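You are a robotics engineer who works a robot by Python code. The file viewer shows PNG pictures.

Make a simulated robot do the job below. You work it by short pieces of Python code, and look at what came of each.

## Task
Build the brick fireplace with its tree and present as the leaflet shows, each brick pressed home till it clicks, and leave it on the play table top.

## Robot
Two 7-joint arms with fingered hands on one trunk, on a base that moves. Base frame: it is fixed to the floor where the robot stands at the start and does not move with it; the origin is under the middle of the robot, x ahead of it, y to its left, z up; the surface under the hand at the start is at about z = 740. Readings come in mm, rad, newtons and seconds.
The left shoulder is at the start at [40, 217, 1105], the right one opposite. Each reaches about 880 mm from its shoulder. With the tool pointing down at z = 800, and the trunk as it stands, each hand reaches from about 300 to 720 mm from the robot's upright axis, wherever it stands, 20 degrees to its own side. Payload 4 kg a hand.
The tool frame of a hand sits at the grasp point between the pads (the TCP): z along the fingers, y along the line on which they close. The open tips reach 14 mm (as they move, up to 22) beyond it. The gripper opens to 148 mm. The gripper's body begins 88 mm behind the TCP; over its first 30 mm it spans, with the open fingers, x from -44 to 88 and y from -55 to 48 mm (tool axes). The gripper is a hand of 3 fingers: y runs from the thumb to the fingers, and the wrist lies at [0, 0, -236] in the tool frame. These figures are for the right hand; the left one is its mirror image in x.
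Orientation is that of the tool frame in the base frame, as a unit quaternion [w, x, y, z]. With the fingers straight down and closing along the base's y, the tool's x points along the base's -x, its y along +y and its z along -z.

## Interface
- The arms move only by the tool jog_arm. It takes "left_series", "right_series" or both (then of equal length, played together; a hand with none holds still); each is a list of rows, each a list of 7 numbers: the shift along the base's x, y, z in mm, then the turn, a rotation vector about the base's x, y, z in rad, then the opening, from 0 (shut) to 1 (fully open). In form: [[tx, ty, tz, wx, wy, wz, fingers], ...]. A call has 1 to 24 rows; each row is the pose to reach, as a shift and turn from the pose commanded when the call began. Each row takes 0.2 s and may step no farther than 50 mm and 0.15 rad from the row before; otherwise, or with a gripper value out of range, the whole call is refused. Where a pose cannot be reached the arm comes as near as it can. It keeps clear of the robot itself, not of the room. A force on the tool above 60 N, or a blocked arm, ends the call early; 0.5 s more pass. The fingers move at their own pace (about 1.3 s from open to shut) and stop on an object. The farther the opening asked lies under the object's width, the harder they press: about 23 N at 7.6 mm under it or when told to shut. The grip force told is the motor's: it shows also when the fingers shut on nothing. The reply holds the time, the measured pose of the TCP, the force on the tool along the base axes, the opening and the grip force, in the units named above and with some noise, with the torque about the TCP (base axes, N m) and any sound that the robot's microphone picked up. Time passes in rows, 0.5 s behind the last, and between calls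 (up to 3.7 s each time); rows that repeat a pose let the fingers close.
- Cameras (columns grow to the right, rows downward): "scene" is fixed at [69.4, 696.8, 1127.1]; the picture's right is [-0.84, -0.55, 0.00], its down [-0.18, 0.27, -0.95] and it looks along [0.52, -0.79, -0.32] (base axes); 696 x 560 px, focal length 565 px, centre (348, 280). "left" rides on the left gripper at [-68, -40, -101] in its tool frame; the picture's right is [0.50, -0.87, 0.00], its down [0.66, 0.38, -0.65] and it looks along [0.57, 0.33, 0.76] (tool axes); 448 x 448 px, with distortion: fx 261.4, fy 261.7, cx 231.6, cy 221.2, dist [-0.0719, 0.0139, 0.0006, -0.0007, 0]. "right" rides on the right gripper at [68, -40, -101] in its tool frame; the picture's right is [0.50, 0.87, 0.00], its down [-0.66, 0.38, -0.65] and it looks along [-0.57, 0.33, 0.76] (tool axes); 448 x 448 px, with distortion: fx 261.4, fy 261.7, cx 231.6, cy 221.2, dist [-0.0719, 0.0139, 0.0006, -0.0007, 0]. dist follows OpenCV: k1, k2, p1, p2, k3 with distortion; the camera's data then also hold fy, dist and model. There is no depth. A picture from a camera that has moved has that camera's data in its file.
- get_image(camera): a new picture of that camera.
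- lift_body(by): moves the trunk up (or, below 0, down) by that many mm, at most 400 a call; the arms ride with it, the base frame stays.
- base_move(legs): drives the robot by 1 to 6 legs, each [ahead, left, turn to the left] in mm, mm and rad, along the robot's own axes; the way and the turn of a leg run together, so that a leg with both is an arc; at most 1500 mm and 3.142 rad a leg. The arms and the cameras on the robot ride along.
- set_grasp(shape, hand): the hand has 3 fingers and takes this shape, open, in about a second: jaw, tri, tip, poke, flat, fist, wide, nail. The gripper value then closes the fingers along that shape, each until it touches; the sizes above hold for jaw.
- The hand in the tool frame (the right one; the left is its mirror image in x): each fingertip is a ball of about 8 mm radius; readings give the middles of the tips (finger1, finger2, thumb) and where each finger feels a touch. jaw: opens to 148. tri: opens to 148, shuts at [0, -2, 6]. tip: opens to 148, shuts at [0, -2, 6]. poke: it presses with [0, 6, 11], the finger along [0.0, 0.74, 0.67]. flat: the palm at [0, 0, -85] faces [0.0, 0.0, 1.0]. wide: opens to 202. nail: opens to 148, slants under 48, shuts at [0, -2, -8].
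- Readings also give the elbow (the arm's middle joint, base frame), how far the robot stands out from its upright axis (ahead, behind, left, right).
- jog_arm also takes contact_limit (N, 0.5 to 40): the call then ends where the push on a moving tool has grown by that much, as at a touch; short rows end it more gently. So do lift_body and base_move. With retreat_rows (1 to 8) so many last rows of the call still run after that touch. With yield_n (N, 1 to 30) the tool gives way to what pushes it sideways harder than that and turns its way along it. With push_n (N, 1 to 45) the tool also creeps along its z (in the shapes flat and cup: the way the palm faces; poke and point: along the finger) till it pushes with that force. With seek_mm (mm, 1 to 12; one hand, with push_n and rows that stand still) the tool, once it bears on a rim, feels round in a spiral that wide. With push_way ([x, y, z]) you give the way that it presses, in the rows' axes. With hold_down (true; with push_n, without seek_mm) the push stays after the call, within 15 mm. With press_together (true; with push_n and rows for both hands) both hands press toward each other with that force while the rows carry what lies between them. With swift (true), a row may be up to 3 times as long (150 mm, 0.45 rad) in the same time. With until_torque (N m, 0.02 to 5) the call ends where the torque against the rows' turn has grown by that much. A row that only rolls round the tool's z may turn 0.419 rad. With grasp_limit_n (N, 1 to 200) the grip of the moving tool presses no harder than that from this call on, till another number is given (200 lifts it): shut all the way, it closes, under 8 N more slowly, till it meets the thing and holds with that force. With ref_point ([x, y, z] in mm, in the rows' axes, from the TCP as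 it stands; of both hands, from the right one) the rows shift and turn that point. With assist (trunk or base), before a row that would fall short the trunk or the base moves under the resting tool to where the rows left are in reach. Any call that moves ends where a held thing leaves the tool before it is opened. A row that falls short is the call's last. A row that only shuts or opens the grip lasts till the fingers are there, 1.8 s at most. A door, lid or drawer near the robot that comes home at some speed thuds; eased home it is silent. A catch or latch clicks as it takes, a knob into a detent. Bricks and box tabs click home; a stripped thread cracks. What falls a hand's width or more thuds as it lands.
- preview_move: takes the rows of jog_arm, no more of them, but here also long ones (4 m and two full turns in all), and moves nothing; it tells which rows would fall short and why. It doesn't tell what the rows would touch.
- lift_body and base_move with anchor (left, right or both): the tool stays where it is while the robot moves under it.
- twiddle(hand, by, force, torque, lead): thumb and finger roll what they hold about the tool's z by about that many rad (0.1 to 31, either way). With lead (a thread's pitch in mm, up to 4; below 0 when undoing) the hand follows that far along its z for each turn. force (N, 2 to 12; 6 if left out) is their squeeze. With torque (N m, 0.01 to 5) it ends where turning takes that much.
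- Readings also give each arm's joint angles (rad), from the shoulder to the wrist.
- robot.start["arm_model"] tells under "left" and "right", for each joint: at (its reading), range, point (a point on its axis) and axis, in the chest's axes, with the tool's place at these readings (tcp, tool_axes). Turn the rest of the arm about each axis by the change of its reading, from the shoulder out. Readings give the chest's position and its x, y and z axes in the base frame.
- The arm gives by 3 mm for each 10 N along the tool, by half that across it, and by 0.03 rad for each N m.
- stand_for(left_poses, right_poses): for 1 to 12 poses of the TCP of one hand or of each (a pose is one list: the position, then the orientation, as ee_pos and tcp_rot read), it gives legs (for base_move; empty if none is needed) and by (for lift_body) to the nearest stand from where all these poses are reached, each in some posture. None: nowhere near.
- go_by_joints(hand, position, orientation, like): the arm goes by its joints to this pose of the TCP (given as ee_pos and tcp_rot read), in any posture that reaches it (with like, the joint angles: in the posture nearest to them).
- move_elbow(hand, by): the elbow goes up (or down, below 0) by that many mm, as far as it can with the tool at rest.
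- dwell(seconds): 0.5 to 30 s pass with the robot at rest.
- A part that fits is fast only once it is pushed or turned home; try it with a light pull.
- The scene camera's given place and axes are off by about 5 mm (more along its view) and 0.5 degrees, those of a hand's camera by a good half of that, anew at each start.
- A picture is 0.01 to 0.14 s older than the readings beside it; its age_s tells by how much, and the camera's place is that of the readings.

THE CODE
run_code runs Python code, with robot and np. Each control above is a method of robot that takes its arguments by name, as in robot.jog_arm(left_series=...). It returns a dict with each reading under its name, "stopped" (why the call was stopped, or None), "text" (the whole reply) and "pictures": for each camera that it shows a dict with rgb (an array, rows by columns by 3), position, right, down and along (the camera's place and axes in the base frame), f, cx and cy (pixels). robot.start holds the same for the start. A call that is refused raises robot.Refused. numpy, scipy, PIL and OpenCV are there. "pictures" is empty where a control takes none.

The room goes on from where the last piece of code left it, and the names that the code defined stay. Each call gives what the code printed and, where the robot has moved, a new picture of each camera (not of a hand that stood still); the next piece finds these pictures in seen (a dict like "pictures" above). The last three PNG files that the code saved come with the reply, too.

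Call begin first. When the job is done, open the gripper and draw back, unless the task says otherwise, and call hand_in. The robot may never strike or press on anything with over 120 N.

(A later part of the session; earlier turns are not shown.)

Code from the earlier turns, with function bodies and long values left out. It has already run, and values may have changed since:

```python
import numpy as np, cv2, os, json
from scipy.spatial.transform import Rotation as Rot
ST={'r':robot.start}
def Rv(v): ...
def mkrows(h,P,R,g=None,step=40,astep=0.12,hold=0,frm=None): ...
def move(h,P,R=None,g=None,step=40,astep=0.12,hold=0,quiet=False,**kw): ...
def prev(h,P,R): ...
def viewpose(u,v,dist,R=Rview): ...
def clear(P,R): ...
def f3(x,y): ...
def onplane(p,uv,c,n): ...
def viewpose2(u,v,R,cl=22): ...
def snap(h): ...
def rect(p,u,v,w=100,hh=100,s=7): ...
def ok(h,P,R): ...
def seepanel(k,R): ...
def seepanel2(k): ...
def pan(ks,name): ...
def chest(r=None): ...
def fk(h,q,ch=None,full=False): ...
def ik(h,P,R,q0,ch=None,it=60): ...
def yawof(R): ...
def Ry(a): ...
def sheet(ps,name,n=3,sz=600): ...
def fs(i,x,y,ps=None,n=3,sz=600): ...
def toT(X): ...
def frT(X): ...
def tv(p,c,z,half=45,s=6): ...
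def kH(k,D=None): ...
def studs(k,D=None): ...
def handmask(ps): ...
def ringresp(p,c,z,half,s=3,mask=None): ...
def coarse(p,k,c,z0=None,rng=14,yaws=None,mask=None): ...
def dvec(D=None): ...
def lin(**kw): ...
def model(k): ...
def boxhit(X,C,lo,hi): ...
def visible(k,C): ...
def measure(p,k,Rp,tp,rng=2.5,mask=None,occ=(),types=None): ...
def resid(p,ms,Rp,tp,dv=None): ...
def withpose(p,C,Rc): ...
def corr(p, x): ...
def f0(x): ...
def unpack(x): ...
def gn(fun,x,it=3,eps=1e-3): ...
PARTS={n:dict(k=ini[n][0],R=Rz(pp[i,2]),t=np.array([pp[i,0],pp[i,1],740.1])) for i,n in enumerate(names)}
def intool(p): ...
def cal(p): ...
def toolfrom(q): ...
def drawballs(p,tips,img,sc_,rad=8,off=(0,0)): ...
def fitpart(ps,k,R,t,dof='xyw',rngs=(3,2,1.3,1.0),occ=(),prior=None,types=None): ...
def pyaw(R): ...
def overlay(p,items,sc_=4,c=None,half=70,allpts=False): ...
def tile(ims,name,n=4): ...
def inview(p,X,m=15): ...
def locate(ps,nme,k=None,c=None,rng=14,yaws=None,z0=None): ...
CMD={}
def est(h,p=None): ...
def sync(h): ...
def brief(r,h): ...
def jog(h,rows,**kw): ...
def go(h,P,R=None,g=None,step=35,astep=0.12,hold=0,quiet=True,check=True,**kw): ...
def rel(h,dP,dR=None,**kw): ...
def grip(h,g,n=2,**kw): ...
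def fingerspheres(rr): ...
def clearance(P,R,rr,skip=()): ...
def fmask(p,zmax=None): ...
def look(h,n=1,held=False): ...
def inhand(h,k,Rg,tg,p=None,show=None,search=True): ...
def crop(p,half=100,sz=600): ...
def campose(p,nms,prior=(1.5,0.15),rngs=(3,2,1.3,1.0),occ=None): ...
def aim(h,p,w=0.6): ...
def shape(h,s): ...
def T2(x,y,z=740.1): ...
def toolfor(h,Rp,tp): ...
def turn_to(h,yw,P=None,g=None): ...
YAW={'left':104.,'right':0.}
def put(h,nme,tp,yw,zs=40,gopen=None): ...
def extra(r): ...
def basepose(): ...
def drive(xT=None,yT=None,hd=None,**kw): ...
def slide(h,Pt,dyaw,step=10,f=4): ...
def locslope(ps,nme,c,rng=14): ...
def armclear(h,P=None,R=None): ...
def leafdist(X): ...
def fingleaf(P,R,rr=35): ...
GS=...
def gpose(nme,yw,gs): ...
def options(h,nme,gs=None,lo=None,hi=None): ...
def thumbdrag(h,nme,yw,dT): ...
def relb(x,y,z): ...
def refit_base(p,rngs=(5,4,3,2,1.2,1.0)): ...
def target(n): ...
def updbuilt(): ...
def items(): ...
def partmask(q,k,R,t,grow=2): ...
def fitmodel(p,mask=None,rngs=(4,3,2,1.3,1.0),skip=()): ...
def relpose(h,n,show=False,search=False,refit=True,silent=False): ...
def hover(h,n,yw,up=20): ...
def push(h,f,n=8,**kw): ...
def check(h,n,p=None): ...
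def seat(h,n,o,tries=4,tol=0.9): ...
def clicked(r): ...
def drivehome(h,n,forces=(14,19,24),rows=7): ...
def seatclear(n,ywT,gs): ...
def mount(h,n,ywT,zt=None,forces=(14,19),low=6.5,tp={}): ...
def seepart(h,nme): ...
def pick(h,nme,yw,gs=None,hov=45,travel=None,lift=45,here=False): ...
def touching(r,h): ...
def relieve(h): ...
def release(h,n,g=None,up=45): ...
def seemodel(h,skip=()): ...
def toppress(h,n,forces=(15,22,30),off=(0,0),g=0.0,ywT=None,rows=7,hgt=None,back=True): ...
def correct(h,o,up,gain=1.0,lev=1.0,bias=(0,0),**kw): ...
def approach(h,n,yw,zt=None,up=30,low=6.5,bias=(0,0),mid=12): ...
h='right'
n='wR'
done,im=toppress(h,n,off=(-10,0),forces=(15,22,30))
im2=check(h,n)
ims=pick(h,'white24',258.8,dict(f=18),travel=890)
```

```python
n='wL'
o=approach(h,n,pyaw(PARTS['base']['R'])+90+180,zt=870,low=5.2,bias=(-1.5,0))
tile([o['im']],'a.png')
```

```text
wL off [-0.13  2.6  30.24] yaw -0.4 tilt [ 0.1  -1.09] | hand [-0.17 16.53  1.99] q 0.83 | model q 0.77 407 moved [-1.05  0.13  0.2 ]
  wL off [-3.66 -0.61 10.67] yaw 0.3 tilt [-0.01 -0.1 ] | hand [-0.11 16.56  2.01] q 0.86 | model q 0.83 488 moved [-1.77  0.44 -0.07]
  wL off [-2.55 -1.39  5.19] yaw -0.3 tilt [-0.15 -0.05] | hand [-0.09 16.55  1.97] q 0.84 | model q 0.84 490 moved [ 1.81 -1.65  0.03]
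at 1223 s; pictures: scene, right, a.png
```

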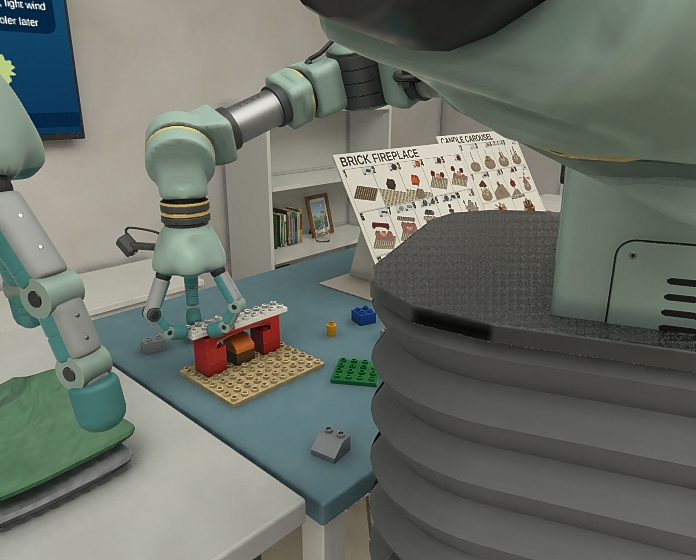

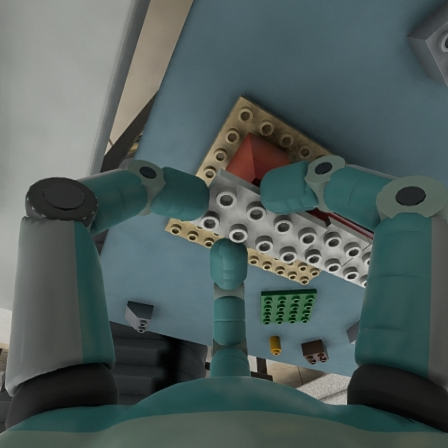

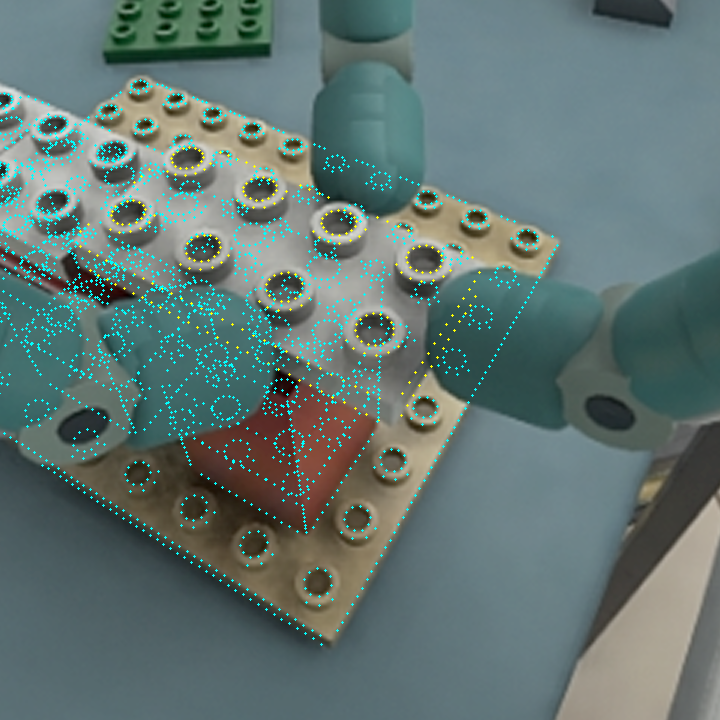

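```python
r=correct(h,o,5.0,gain=0.85,step=1,contact_limit=3); o=relpose(h,n)
r=correct(h,o,-1,gain=0.6,step=0.6,contact_limit=3)
o=relpose(h,n,True)
tile([o['im']],'a.png',1)
```

```text
wL off [-0.4   0.36  4.8 ] yaw 0.3 tilt [-0.17 -0.04] | hand [-0.08 16.54  1.97] q 0.86 | model q 0.85 495 moved [-0.04  0.61  0.05]
r t=1227 P [623.5 227.3 810. ] yaw 170.1 [0.03 0.34] F [-0.1, 0.5, 1.1] w 31.0 gf 18.3 ["stopped in row 9 (right hand): the force on the tool changed by as much as was asked; the commanded pose now lies on the row's line, as far along as the tool got"]
  wL off [0.07 0.01 3.27] yaw 0.1 tilt [-0.56 -0.78] | hand [-0.07 16.45  1.77] q 0.85 | model q 0.86 485 moved [-1.34 -0.4  -0.2 ]
at 1227 s; pictures: scene, right, a.png
```

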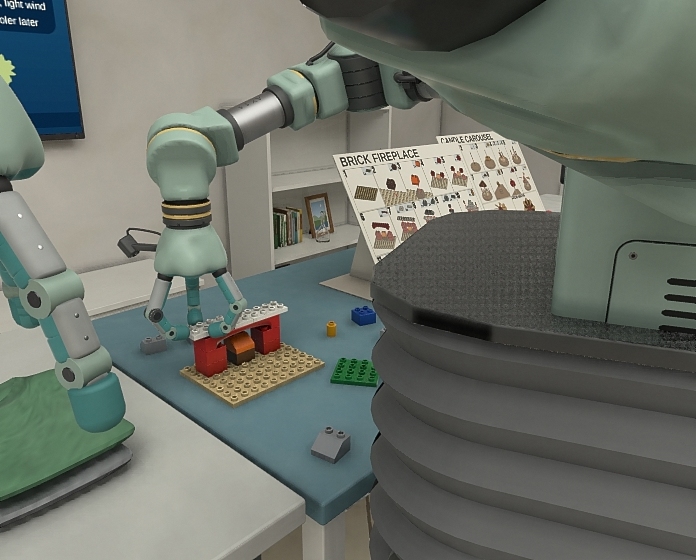

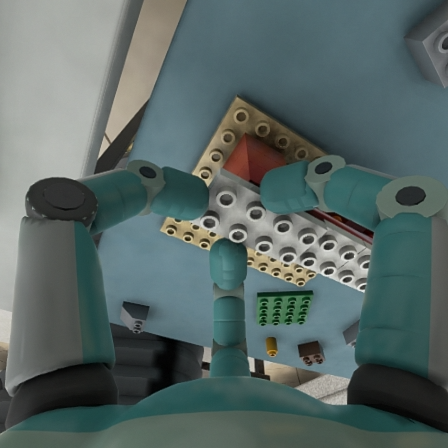

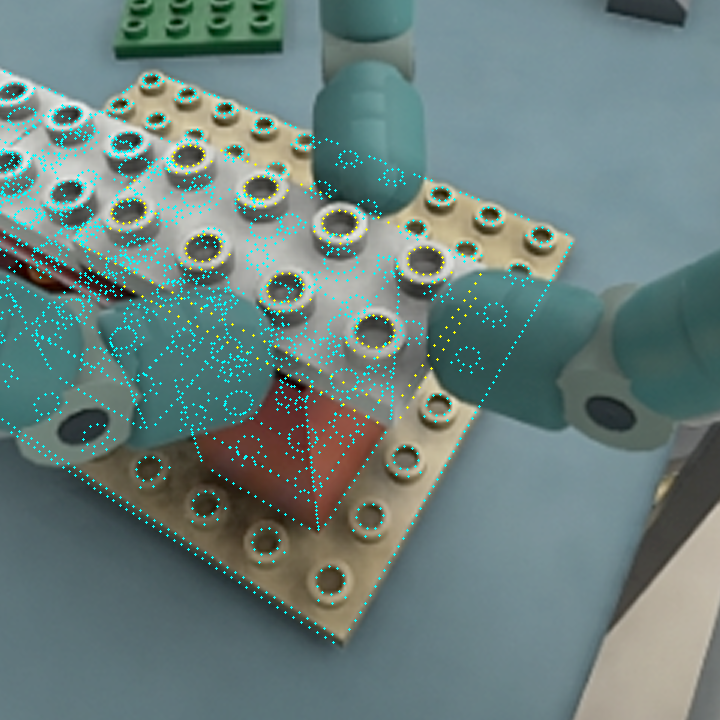

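```python
r=push(h,8,6); o=relpose(h,n,True); ims=[cv2.resize(o['im'],(600,600))]
if np.hypot(*o['e'][:2])<0.9:
    release(h,n,0.33); ims.append(check(h,n))
tile(ims,'a.png',2)
```

```text
r t=1228 P [623.  226.9 808. ] yaw 170.1 [ 0.22 -0.13] F [-1.85, -0.02, 5.89] w 31.5 gf 17.5 []
    [[14.8, 12.1, -0.7], [-16.0, 12.5, -1.5], [-1.8, -15.0, -1.8]] [-0.1, 0.02, -0.04]
  wL off [0.03 0.08 2.96] yaw -0.1 tilt [-1.04 -1.52] | hand [-0.24 16.5   1.13] q 0.85 | model q 0.86 480 moved [ 0.62  0.5  -0.05]
  check wL [ 0.15 -0.09  2.52] yaw 0.0 tilt [-0.88 -1.87] q 0.87 [0.35 0.21 0.62 0.58 0.67 0.27] model q 0.78 moved [ 2.43 -0.83  0.2 ]
at 1238 s; pictures: scene, right, a.png
```

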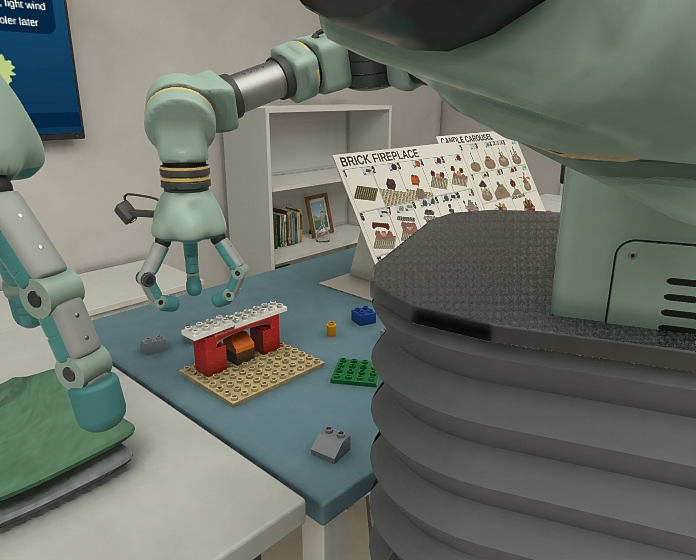

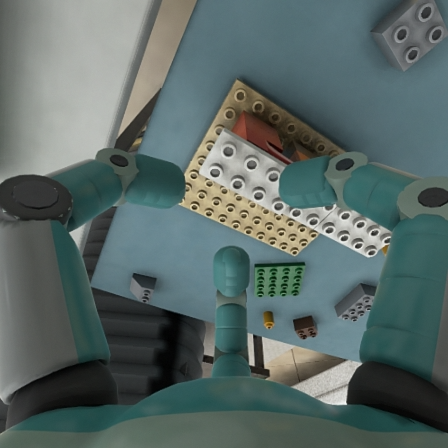

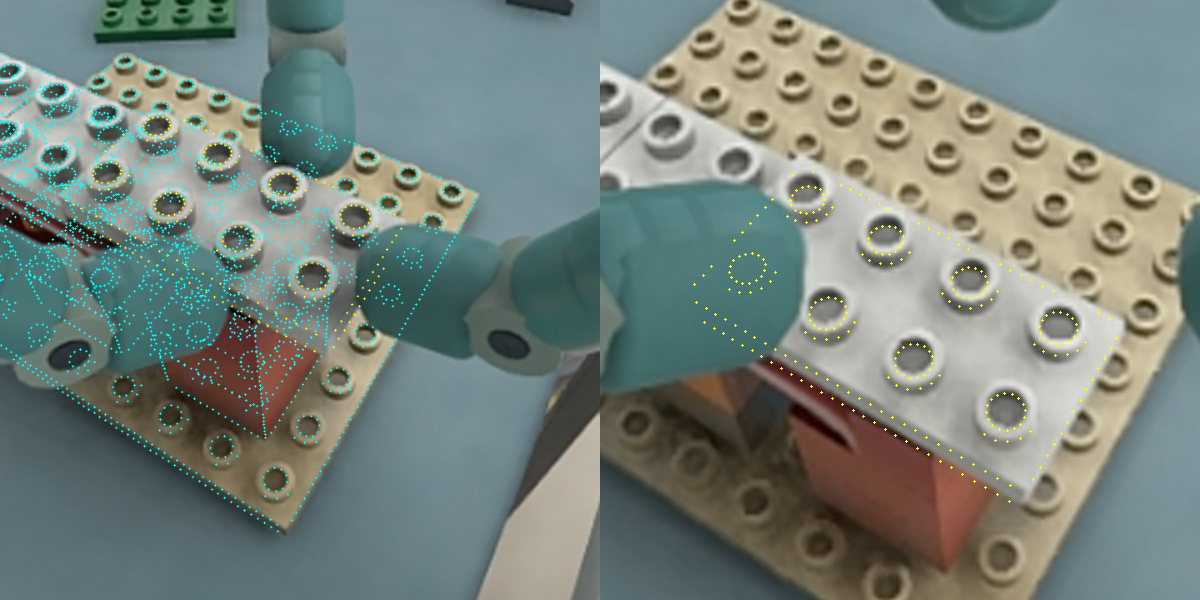

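```python
done,im=toppress(h,n,off=(8,0),forces=(15,22,30)); grip(h,0.4,3)
im2=check(h,n); tile([im,im2],'a.png',2)
```

```text
r t=1250 P [621.7 202.8 832.9] yaw 169.7 [-0.33  0.15] F [0.1, -0.1, 0.0] w 0.0 gf 8.0 ["stopped in row 8 (right hand): the force on the tool changed by as much as was asked; the commanded pose now lies on the row's line, as far along as the tool got"]
r t=1252 P [622.1 203.2 831.5] yaw 169.6 [-0.26 -0.32] F [0.61, -1.75, 12.33] w 0.0 gf 8.3 []
    None [-0.08, 0.0, 0.02]
r t=1253 P [622.6 203.4 828. ] yaw 169.7 [-0.17 -0.56] F [0.79, -2.88, 18.3] w 0.0 gf 8.1 ['heard: click']
    None [-0.07, -0.01, -0.06]
CLICKED wL
  check wL [-0.15  0.1   0.2 ] yaw -0.1 tilt [0.13 0.22] q 0.9 [0.28 0.11 0.53 0.7  0.59 0.31] model q 0.77 moved [ 0.53 -0.13  0.05]
at 1258 s; pictures: scene, right, a.png
```

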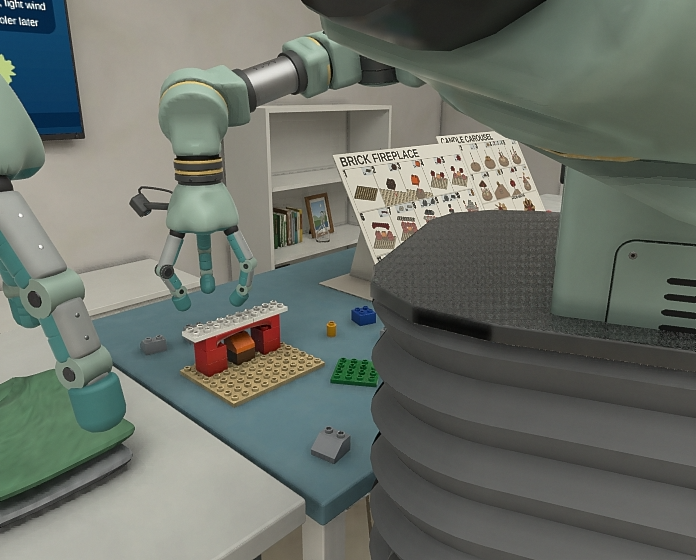

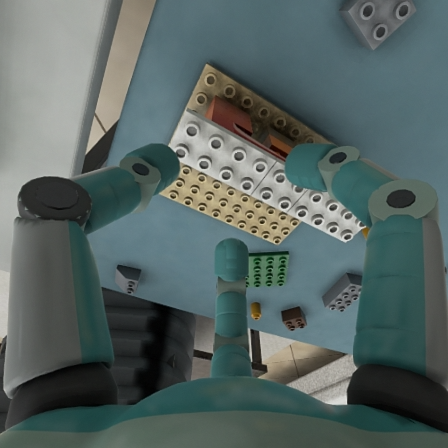

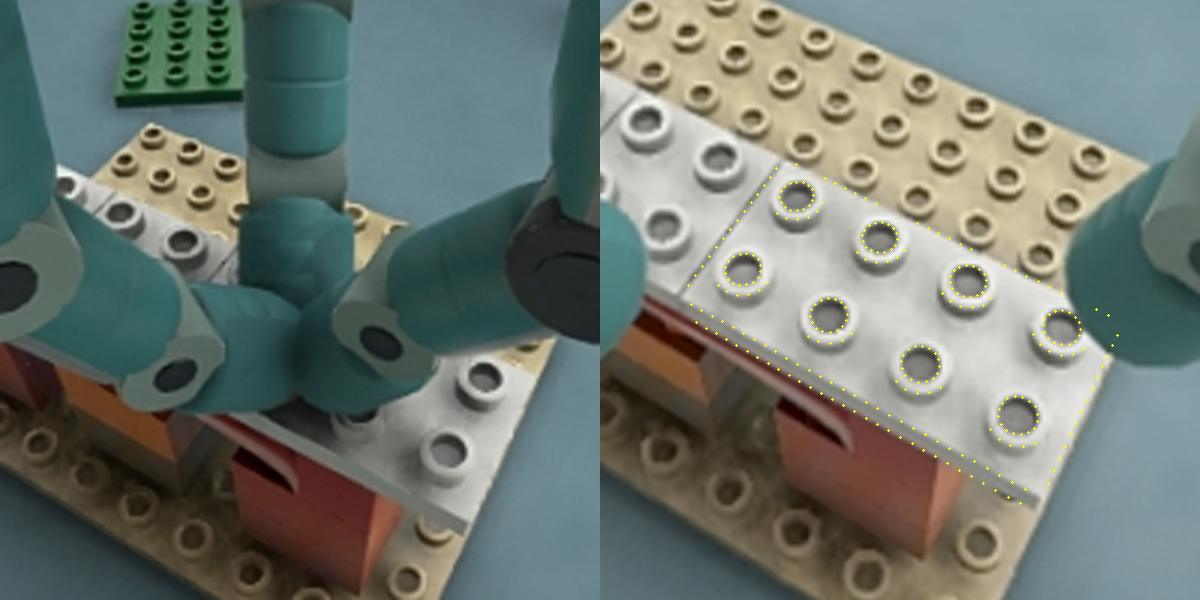

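```python
print('grayb'); options(h,'grayb',hi=280)
print('slope2'); options(h,'slope2',dict(GS['slope'],q=0),hi=280)
print('slope1'); options(h,'slope1',dict(GS['slope'],q=0),hi=280)
for y in (0,90,180,270): print(y,seatclear('gM',y,GS['b22']))
```

```text
grayb
  yaw -22.4 (rel -34) (25.7, 'slope2') leaf 264 (261, 4)
  yaw 67.6 (rel 56) (9.1, 'slope2') leaf 270 (180, 10)
  yaw 157.6 (rel 146) (4.8, 'slope2') leaf 290 (185, 10)
  yaw 247.6 (rel 236) (9.1, 'slope2') leaf 271 (192, 10)
slope2
  yaw 67.9 (rel 56) (8.0, 'grayb') leaf 339 (243, 10)
slope1
  yaw 180.1 (rel 168) (100.5, 'base') leaf 393 (250, 16)
0 [(3.5, 'wR'), (4.2, 'wR')]
90 [(3.2, 'wL'), (4.5, 'wL')]
180 [(3.5, 'wL'), (4.2, 'wL')]
270 [(3.2, 'wL'), (4.5, 'wL')]
at 1258 s; pictures: none, as the robot has not moved
```

```python
ims=pick(h,'grayb',-22.4,travel=890)
tile([cv2.resize(i,(600,600)) for i in ims],'a.png',2)
```

```text
at grasp [-1.29  1.    0.95]
  at grasp [-0.34  0.22 -0.11]
grayb w 32.8 gf 23.1 [[19.8, 11.3, 4.5], [-21.0, 11.2, 5.8], [-0.1, -20.6, 5.6]] [[15.4, 12.4, 4.6], [-17.3, 11.6, 4.4], [0.5, -15.8, 5.5]]
in hand b22 t [-0.53 -0.16 20.  ] yaw -0.8 tilt [-0.26 -0.37] {'n': 152, 'inl': 141, 'med': 0.12, 'q': 0.8, 'sd': array([0.28, 0.16, 0.4 , 0.49, 0.46, 0.33])}
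at 1278 s; pictures: scene, right, a.png
```

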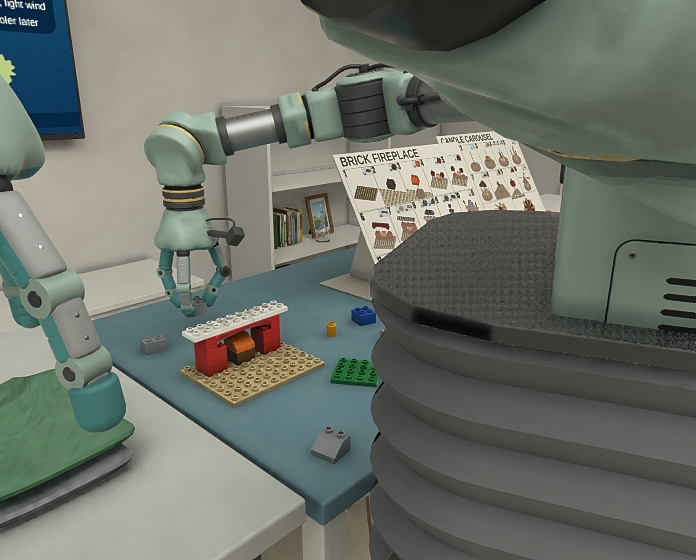

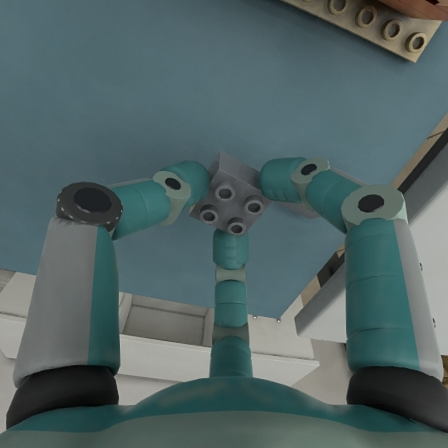

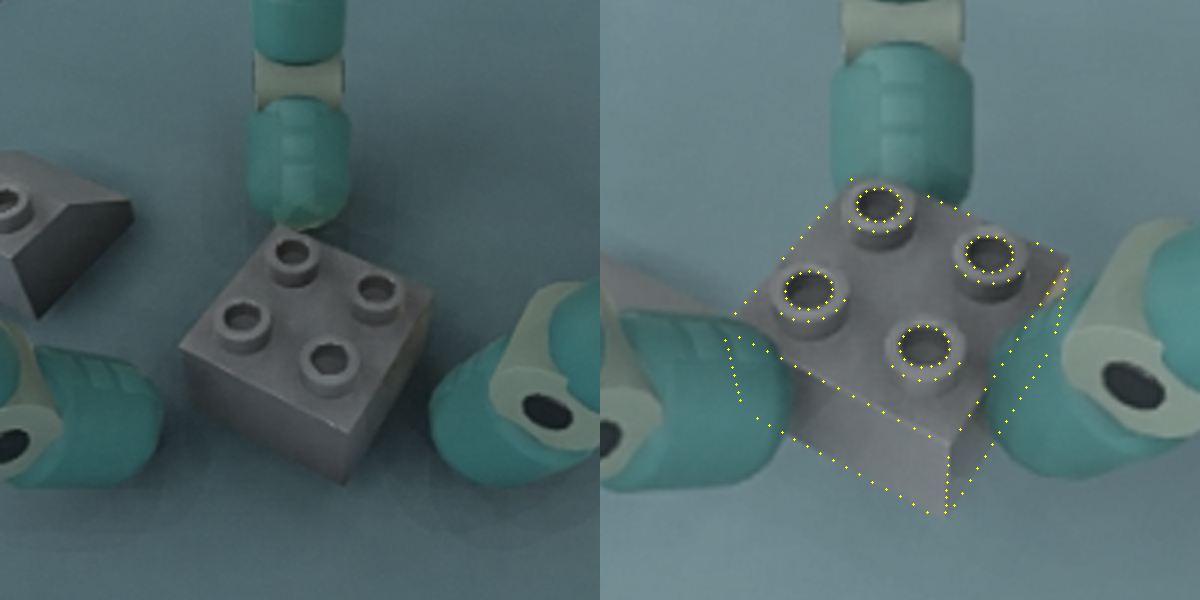

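```python
n='gM'
done,ims=mount(h,n,0,zt=885)
tile([cv2.resize(i,(600,600)) for i in ims],'a.png',2)
```

```text
gM off [-2.62  1.71 32.25] yaw 0.6 tilt [ 0.53 -0.81] | hand [-0.59  0.34 19.82] q 0.77 | model q 0.93 1028 moved [-1.77 -1.28 -0.01]
  gM off [-0.01  0.53 11.96] yaw -0.1 tilt [-0.55  0.46] | hand [-0.42  0.31 19.71] q 0.77 | model q 0.93 1003 moved [ 0.53  0.39 -0.04]
  gM off [-0.28  0.35  5.4 ] yaw 0.0 tilt [0.09 0.36] | hand [-0.51  0.41 19.92] q 0.8 | model q 0.94 995 moved [-0.48  0.02  0.03]
r t=1287 P [612.3 161.9 834. ] yaw -9.6 [0.6  0.29] F [-0.1, 0.6, 0.4] w 32.6 gf 22.5 ["stopped in row 7 (right hand): the force on the tool changed by as much as was asked; the commanded pose now lies on the row's line, as far along as the tool got"]
  gM off [-0.1   0.28  3.02] yaw 0.0 tilt [-0.1   0.12] | hand [-0.48  0.5  19.95] q 0.79 | model q 0.94 971 moved [-1.44 -0.21 -0.12]
r t=1289 P [611.8 162.2 829.4] yaw -9.8 [0.7  0.06] F [-1.68, -1.6, 9.94] w 33.3 gf 23.1 ['heard: click']
    [[15.0, 12.8, 4.0], [-15.7, 12.6, 5.0], [-0.3, -15.0, 5.1]] [-0.05, 0.0, -0.03]
  gM off [-0.2   0.26 -0.12] yaw 0.0 tilt [-0.03  0.06] | hand [-0.26  0.33 18.86] q 0.81 | model q 0.93 971 moved [ 1.27 -0.34  0.07]
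  check gM [-0.11  0.44 -0.47] yaw -0.2 tilt [ 0.22 -0.04] q 0.8 [0.43 0.2  0.81 0.84 0.82 0.43] model q 0.88 moved [0.86 1.25 0.18]
CLICKED gM
at 1299 s; pictures: scene, right, a.png
```

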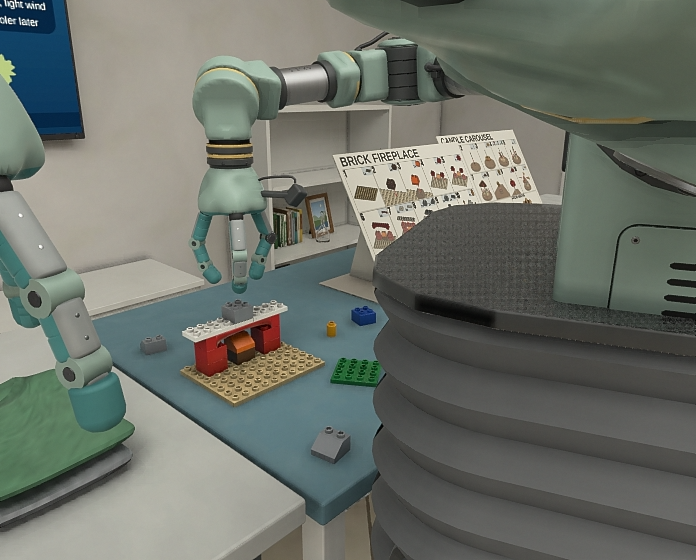

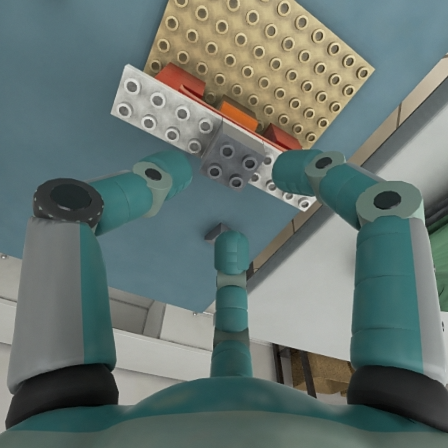

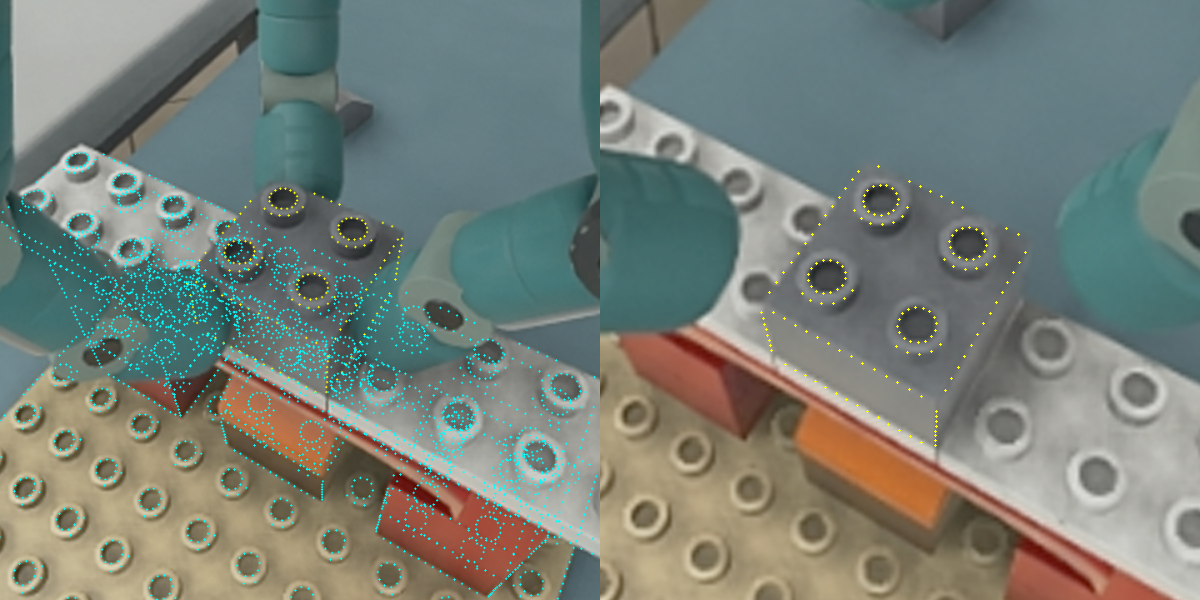

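```python
gsS=dict(GS['slope'],q=0)
options(h,'slope2',gsS,hi=280)
P,R=gpose('slope2',67.9,gsS); print(P)
for z in (890,790,P[2]):
    print(z,robot.stand_for(right_poses=[[float(P[0]),float(P[1]),float(z)]+[float(x) for x in Rot.from_matrix(R).as_quat()[[3,0,1,2]]]]))
```

```text
yaw 67.9 (rel 56) (61.2, 'base') leaf 339 (246, 10)
[751.55 205.13 743.4 ]
890 {'stopped': None, 'text': 'legs: [[0.0, 0.0, 0.524]]\nby: 0.0', 'legs': [[0.0, 0.0, 0.524]], 'by': 0.0, 'pictures': {}}
790 {'stopped': None, 'text': 'legs: [[0.0, 0.0, 0.524]]\nby: -100.0', 'legs': [[0.0, 0.0, 0.524]], 'by': -100.0, 'pictures': {}}
743.4 {'stopped': None, 'text': 'legs: [[0.0, 0.0, 1.047]]\nby: 0.0', 'legs': [[0.0, 0.0, 1.047]], 'by': 0.0, 'pictures': {}}
at 1299 s; pictures: scene
```

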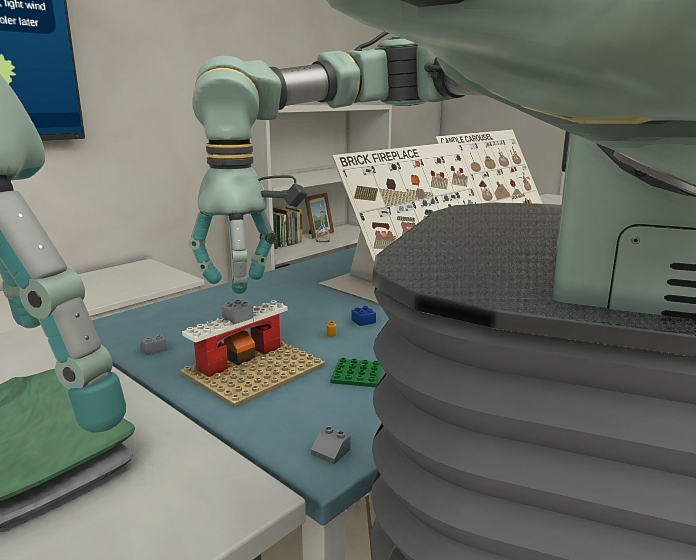

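```python
Pc,Rc=CMD[h]
def prow(P,R,g=0.3): return [float(x) for x in np.r_[np.array(P)-Pc,Rot.from_matrix(R@Rc.T).as_rotvec(),g]]
for ex in (0,10,20):
    v=np.array([np.cos(np.radians(-4.5)),np.sin(np.radians(-4.5)),0])*ex
    print(ex,robot.preview_move(right_series=[prow([P[0]+v[0],P[1]+v[1],890],R),prow(P+v+[0,0,45],R),prow(P+v,R)])['text'])
print(ST['r']['text'])
```

```text
0 right hand would fall short: row 3 (row 3: the arm is stretched; short by 11.0 mm and 0.0 rad; the last pose is in reach with the trunk moved by -50.0 mm; with assist the robot looks for a place from which the rows are in reach)
right fingertips at the last pose, as now bent (base frame): [[727.0, 187.0, 738.0], [746.0, 237.0, 739.0], [779.0, 194.0, 739.0]]
10 right hand would fall short: row 2, 3 (row 2: the arm is stretched; short by 23.0 mm and 0.0 rad; the last pose is in reach with the trunk moved by -100.0 mm; with assist the robot looks for a place from which the rows are in reach)
right fingertips at the last pose, as now bent (base frame): [[737.0, 186.0, 738.0], [756.0, 237.0, 739.0], [789.0, 194.0, 739.0]]
20 right hand would fall short: row 1, 2, 3 (row 1: the arm is stretched; short by 6.0 mm and 0.035 rad; no clear posture reaches the last pose from here; it does with the base 100.0 mm ahead and 0.0 to the left; it does with the tool turned by [-0.192, -0.489, 0.0] rad about the base axes; with assist the robot looks for a place from which the rows are in reach)
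right fingertips at the last pose, as now bent (base frame): [[747.0, 185.0, 738.0], [766.0, 236.0, 739.0], [799.0, 193.0, 739.0]]
time_s: 1299.3
left_ee_pos: [361.7, 596.7, 989.5]
left_tcp_rot: [-0.007, 0.987, -0.158, 0.0]
left_contact_force: [0.0, 1.0, -0.6]
left_mean force: [0.06, 0.14, -0.1]
left_ft_torque: [0.0, -0.02, -0.01]
left_grip_width: 147.3
left_grip_force: 0.0
left_shape: jaw
left_fingertips: [[-71.0, 42.1, 6.0], [71.5, 41.5, 5.7], [0.5, -82.0, 5.5]]
left_joint angles: [1.922, 1.054, -1.663, 2.272, -1.972, 1.983, 1.613]
left_elbow: [174.6, 816.3, 1208.9]
right_ee_pos: [610.3, 161.6, 876.2]
right_tcp_rot: [-0.002, 0.084, 0.996, 0.005]
right_contact_force: [-0.5, -0.2, -0.3]
right_mean force: [-0.36, 0.06, 0.18]
right_ft_torque: [0.01, 0.0, -0.01]
right_grip_width: 45.3
right_grip_force: 0.0
right_shape: jaw
right_fingertips: [[26.9, 15.6, 5.8], [-27.1, 15.6, 6.4], [0.5, -30.5, 5.7]]
right_joint angles: [1.641, 0.682, -1.74, 1.693, -2.065, 1.719, 2.424]
right_elbow: [476.6, -81.2, 1153.0]
right joints allow a turn about the tool's z of: [1.047, -5.411]
trunk travel left (down, up): [-309.0, 197.0]
robot x, y, heading: [53.6, 260.1, 0.208]
stands out: [598.0, 276.0, 576.0, 503.0]
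chest position: [65.9, 255.8, 1138.3]
chest axes: [[0.9786, 0.2053, -0.0115], [-0.2053, 0.9787, 0.0068], [0.0126, -0.0043, 0.9999]]
at 1299 s; pictures: scene
```

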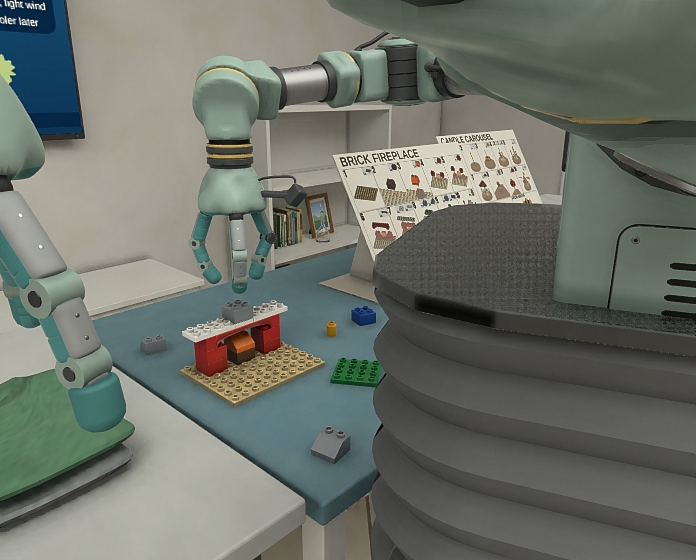

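```python
P,R=gpose('slope1',180.1,gsS); print(P)
go(h,[*CMD[h][0][:2],900]); shape(h,'nail')
turn_to(h,180.1,[P[0],P[1],900],g=gsS['g'])
p0=look(h)
go(h,P+[0,0,50],R,step=20,hold=3)
p=seepart(h,'slope1'); o_=PARTS['slope1']; print(toT(o_['t']),pyaw(o_['R']))
tile([cv2.resize(p0['rgb'][::-1,::-1],(700,700)),cv2.resize(overlay(p,[('slope',o_['R'],o_['t'])],4),(700,700))],'a.png',2)
```

```text
[378.65 262.46 743.4 ]
[325.01 327.32 740.1 ] -179.5336190432241
at 1310 s; pictures: scene, right, a.png
```

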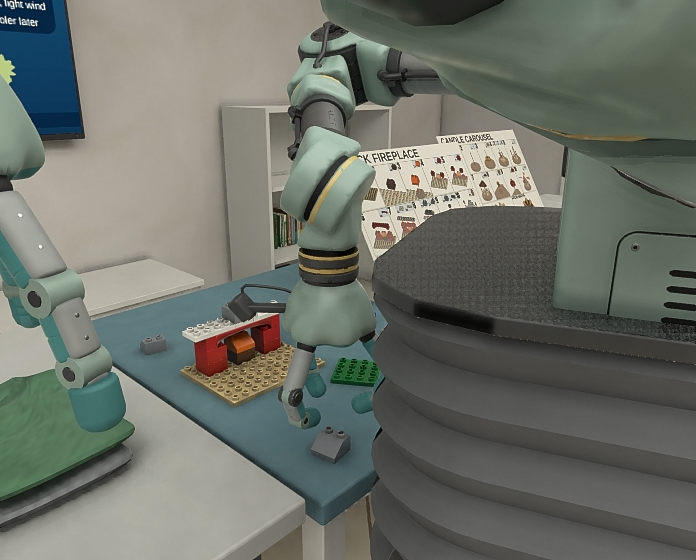

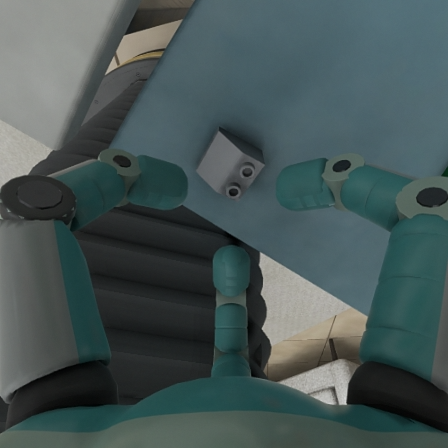

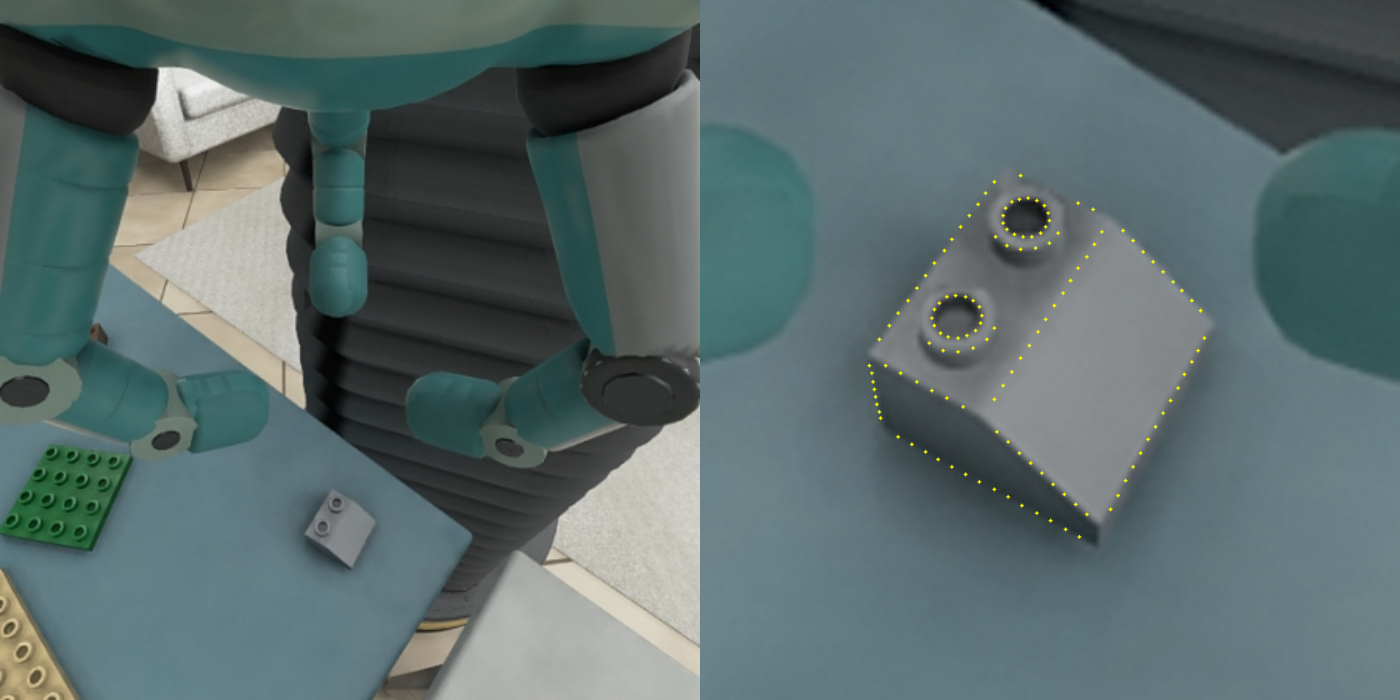

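```python
aim(h,p,0.8); P,R=gpose('slope1',180.1,gsS)
go(h,P+[0,0,22],R,step=10,hold=3,contact_limit=4)
ims=pick(h,'slope1',180.1,dict(gsS,f=15,tol=0.6),here=True)
tile([cv2.resize(i,(600,600)) for i in ims],'a.png',2)
```

```text
at grasp [-1.6   1.24 -0.02]
  at grasp [-0.96  0.36  0.84]
  at grasp [-0.83  0.35 -0.46]
slope1 w 34.4 gf 15.1 [[22.2, 10.8, -8.6], [-22.0, 10.6, -9.4], [0.2, -24.0, -9.0]] [[16.5, 11.6, -3.3], [-16.0, 12.4, -3.7], [0.0, -19.1, -1.6]]
in hand slope t [ 0.36 -3.39  2.38] yaw -0.2 tilt [ 1.67 -0.05] {'n': 112, 'inl': 96, 'med': 0.15, 'q': 0.76, 'sd': array([0.26, 0.19, 0.35, 0.66, 0.42, 0.43])}
at 1321 s; pictures: scene, right, a.png
```

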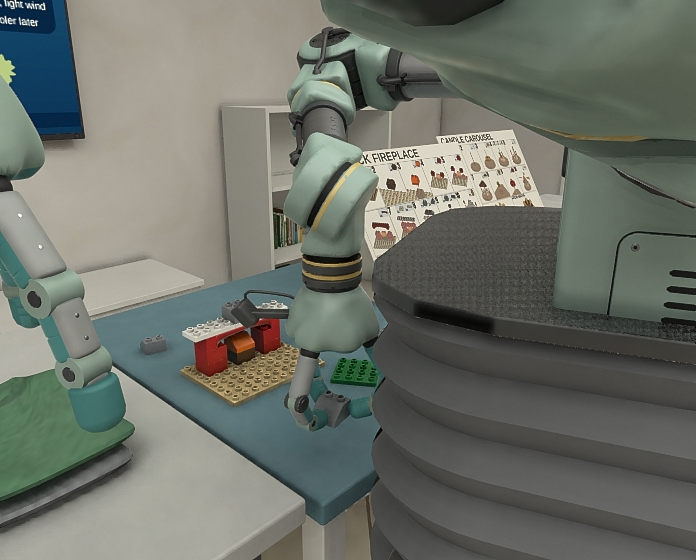

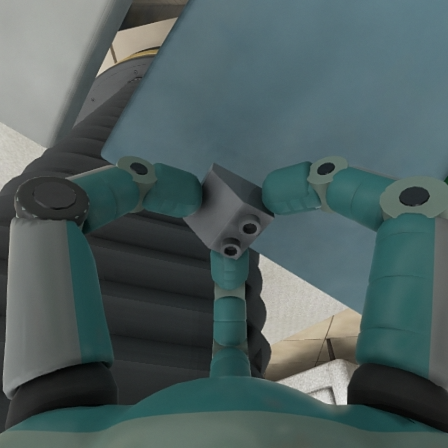

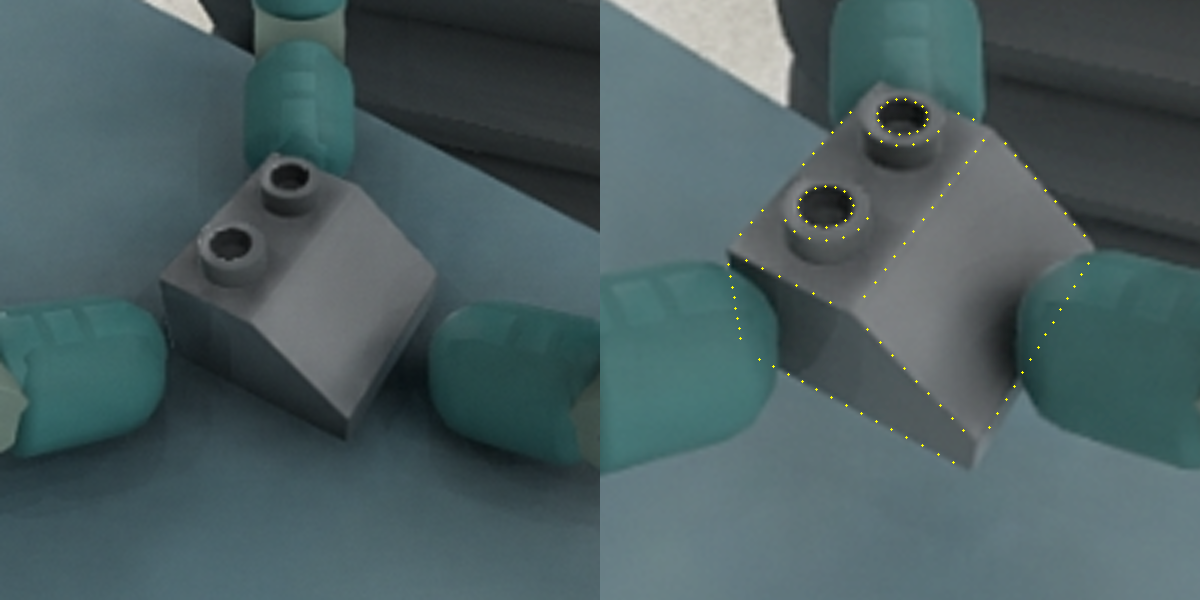

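```python
n='sL'
o=approach(h,n,pyaw(PARTS['base']['R'])+90+180,zt=880,up=34,mid=26,low=25,bias=(-4,0))
tile([o['im']],'a.png')
```

```text
sL off [-3.29 -0.08 33.76] yaw 0.2 tilt [-0.02 -0.26] | hand [ 0.38 -3.25  2.51] q 0.73 | model q 0.8 640 moved [-0.2  -0.48  0.02]
  sL off [-4.85 -0.25 25.65] yaw 0.2 tilt [ 0.06 -0.23] | hand [ 0.36 -3.18  2.51] q 0.7 | model q 0.77 608 moved [0.45 0.96 0.09]
  sL off [-4.47  0.76 24.92] yaw -0.3 tilt [-0.11  0.38] | hand [ 0.35 -2.95  2.51] q 0.69 | model q 0.77 614 moved [ 1.05 -1.07  0.  ]
at 1330 s; pictures: scene, right, a.png
```

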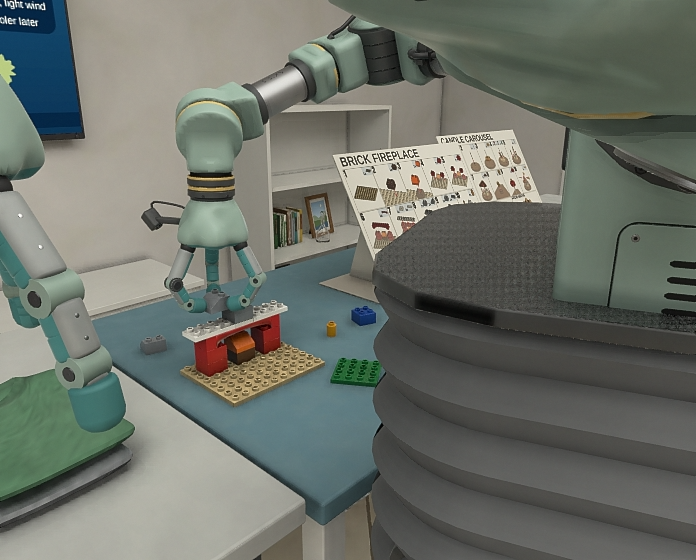

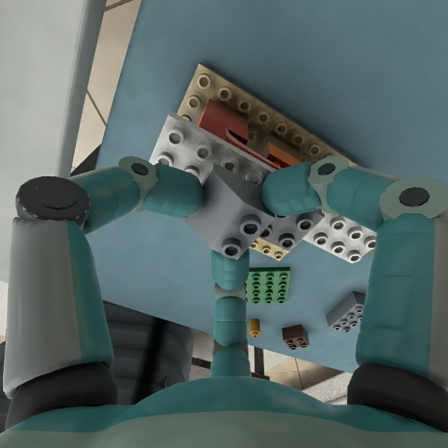

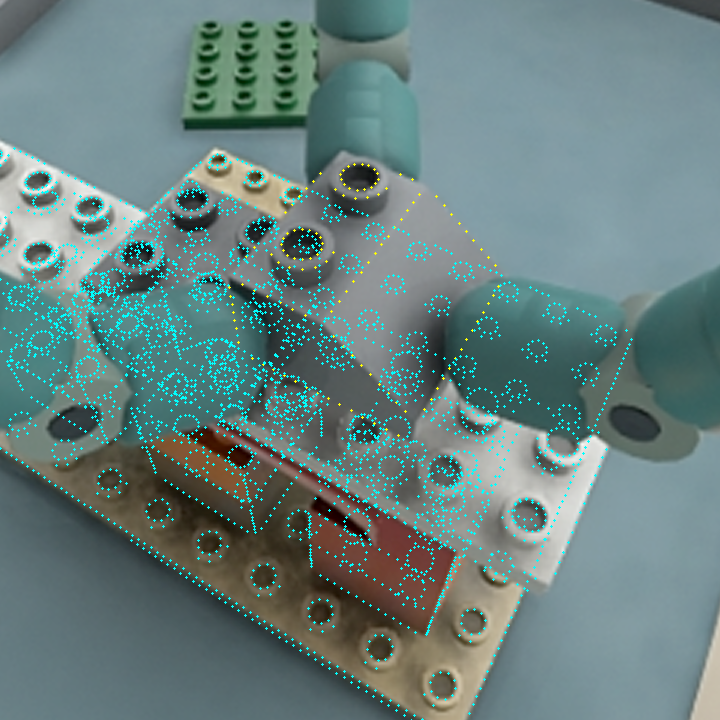

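```python
r=correct(h,o,6.5,gain=0.7,step=2.5,bias=(-3.5,0),contact_limit=2.5); o=relpose(h,n,True); ims=[o['im']]
if not r['stopped'] and o['ok']:
    r=correct(h,o,5.5,gain=0.9,step=0.8,bias=(-0.2,0),contact_limit=2); o=relpose(h,n,True); ims.append(o['im'])
tile(ims,'a.png',2)
```

```text
sL off [-4.97 -0.44  6.16] yaw 0.0 tilt [0.3  0.41] | hand [ 0.65 -3.15  2.23] q 0.74 | model q 0.77 548 moved [-1.18  0.5   0.08]
  sL off [-1.2   0.24  5.86] yaw 0.2 tilt [ 0.21 -0.09] | hand [ 0.6  -3.16  2.3 ] q 0.72 | model q 0.78 582 moved [ 0.05 -1.72 -0.3 ]
at 1334 s; pictures: scene, right, a.png
```

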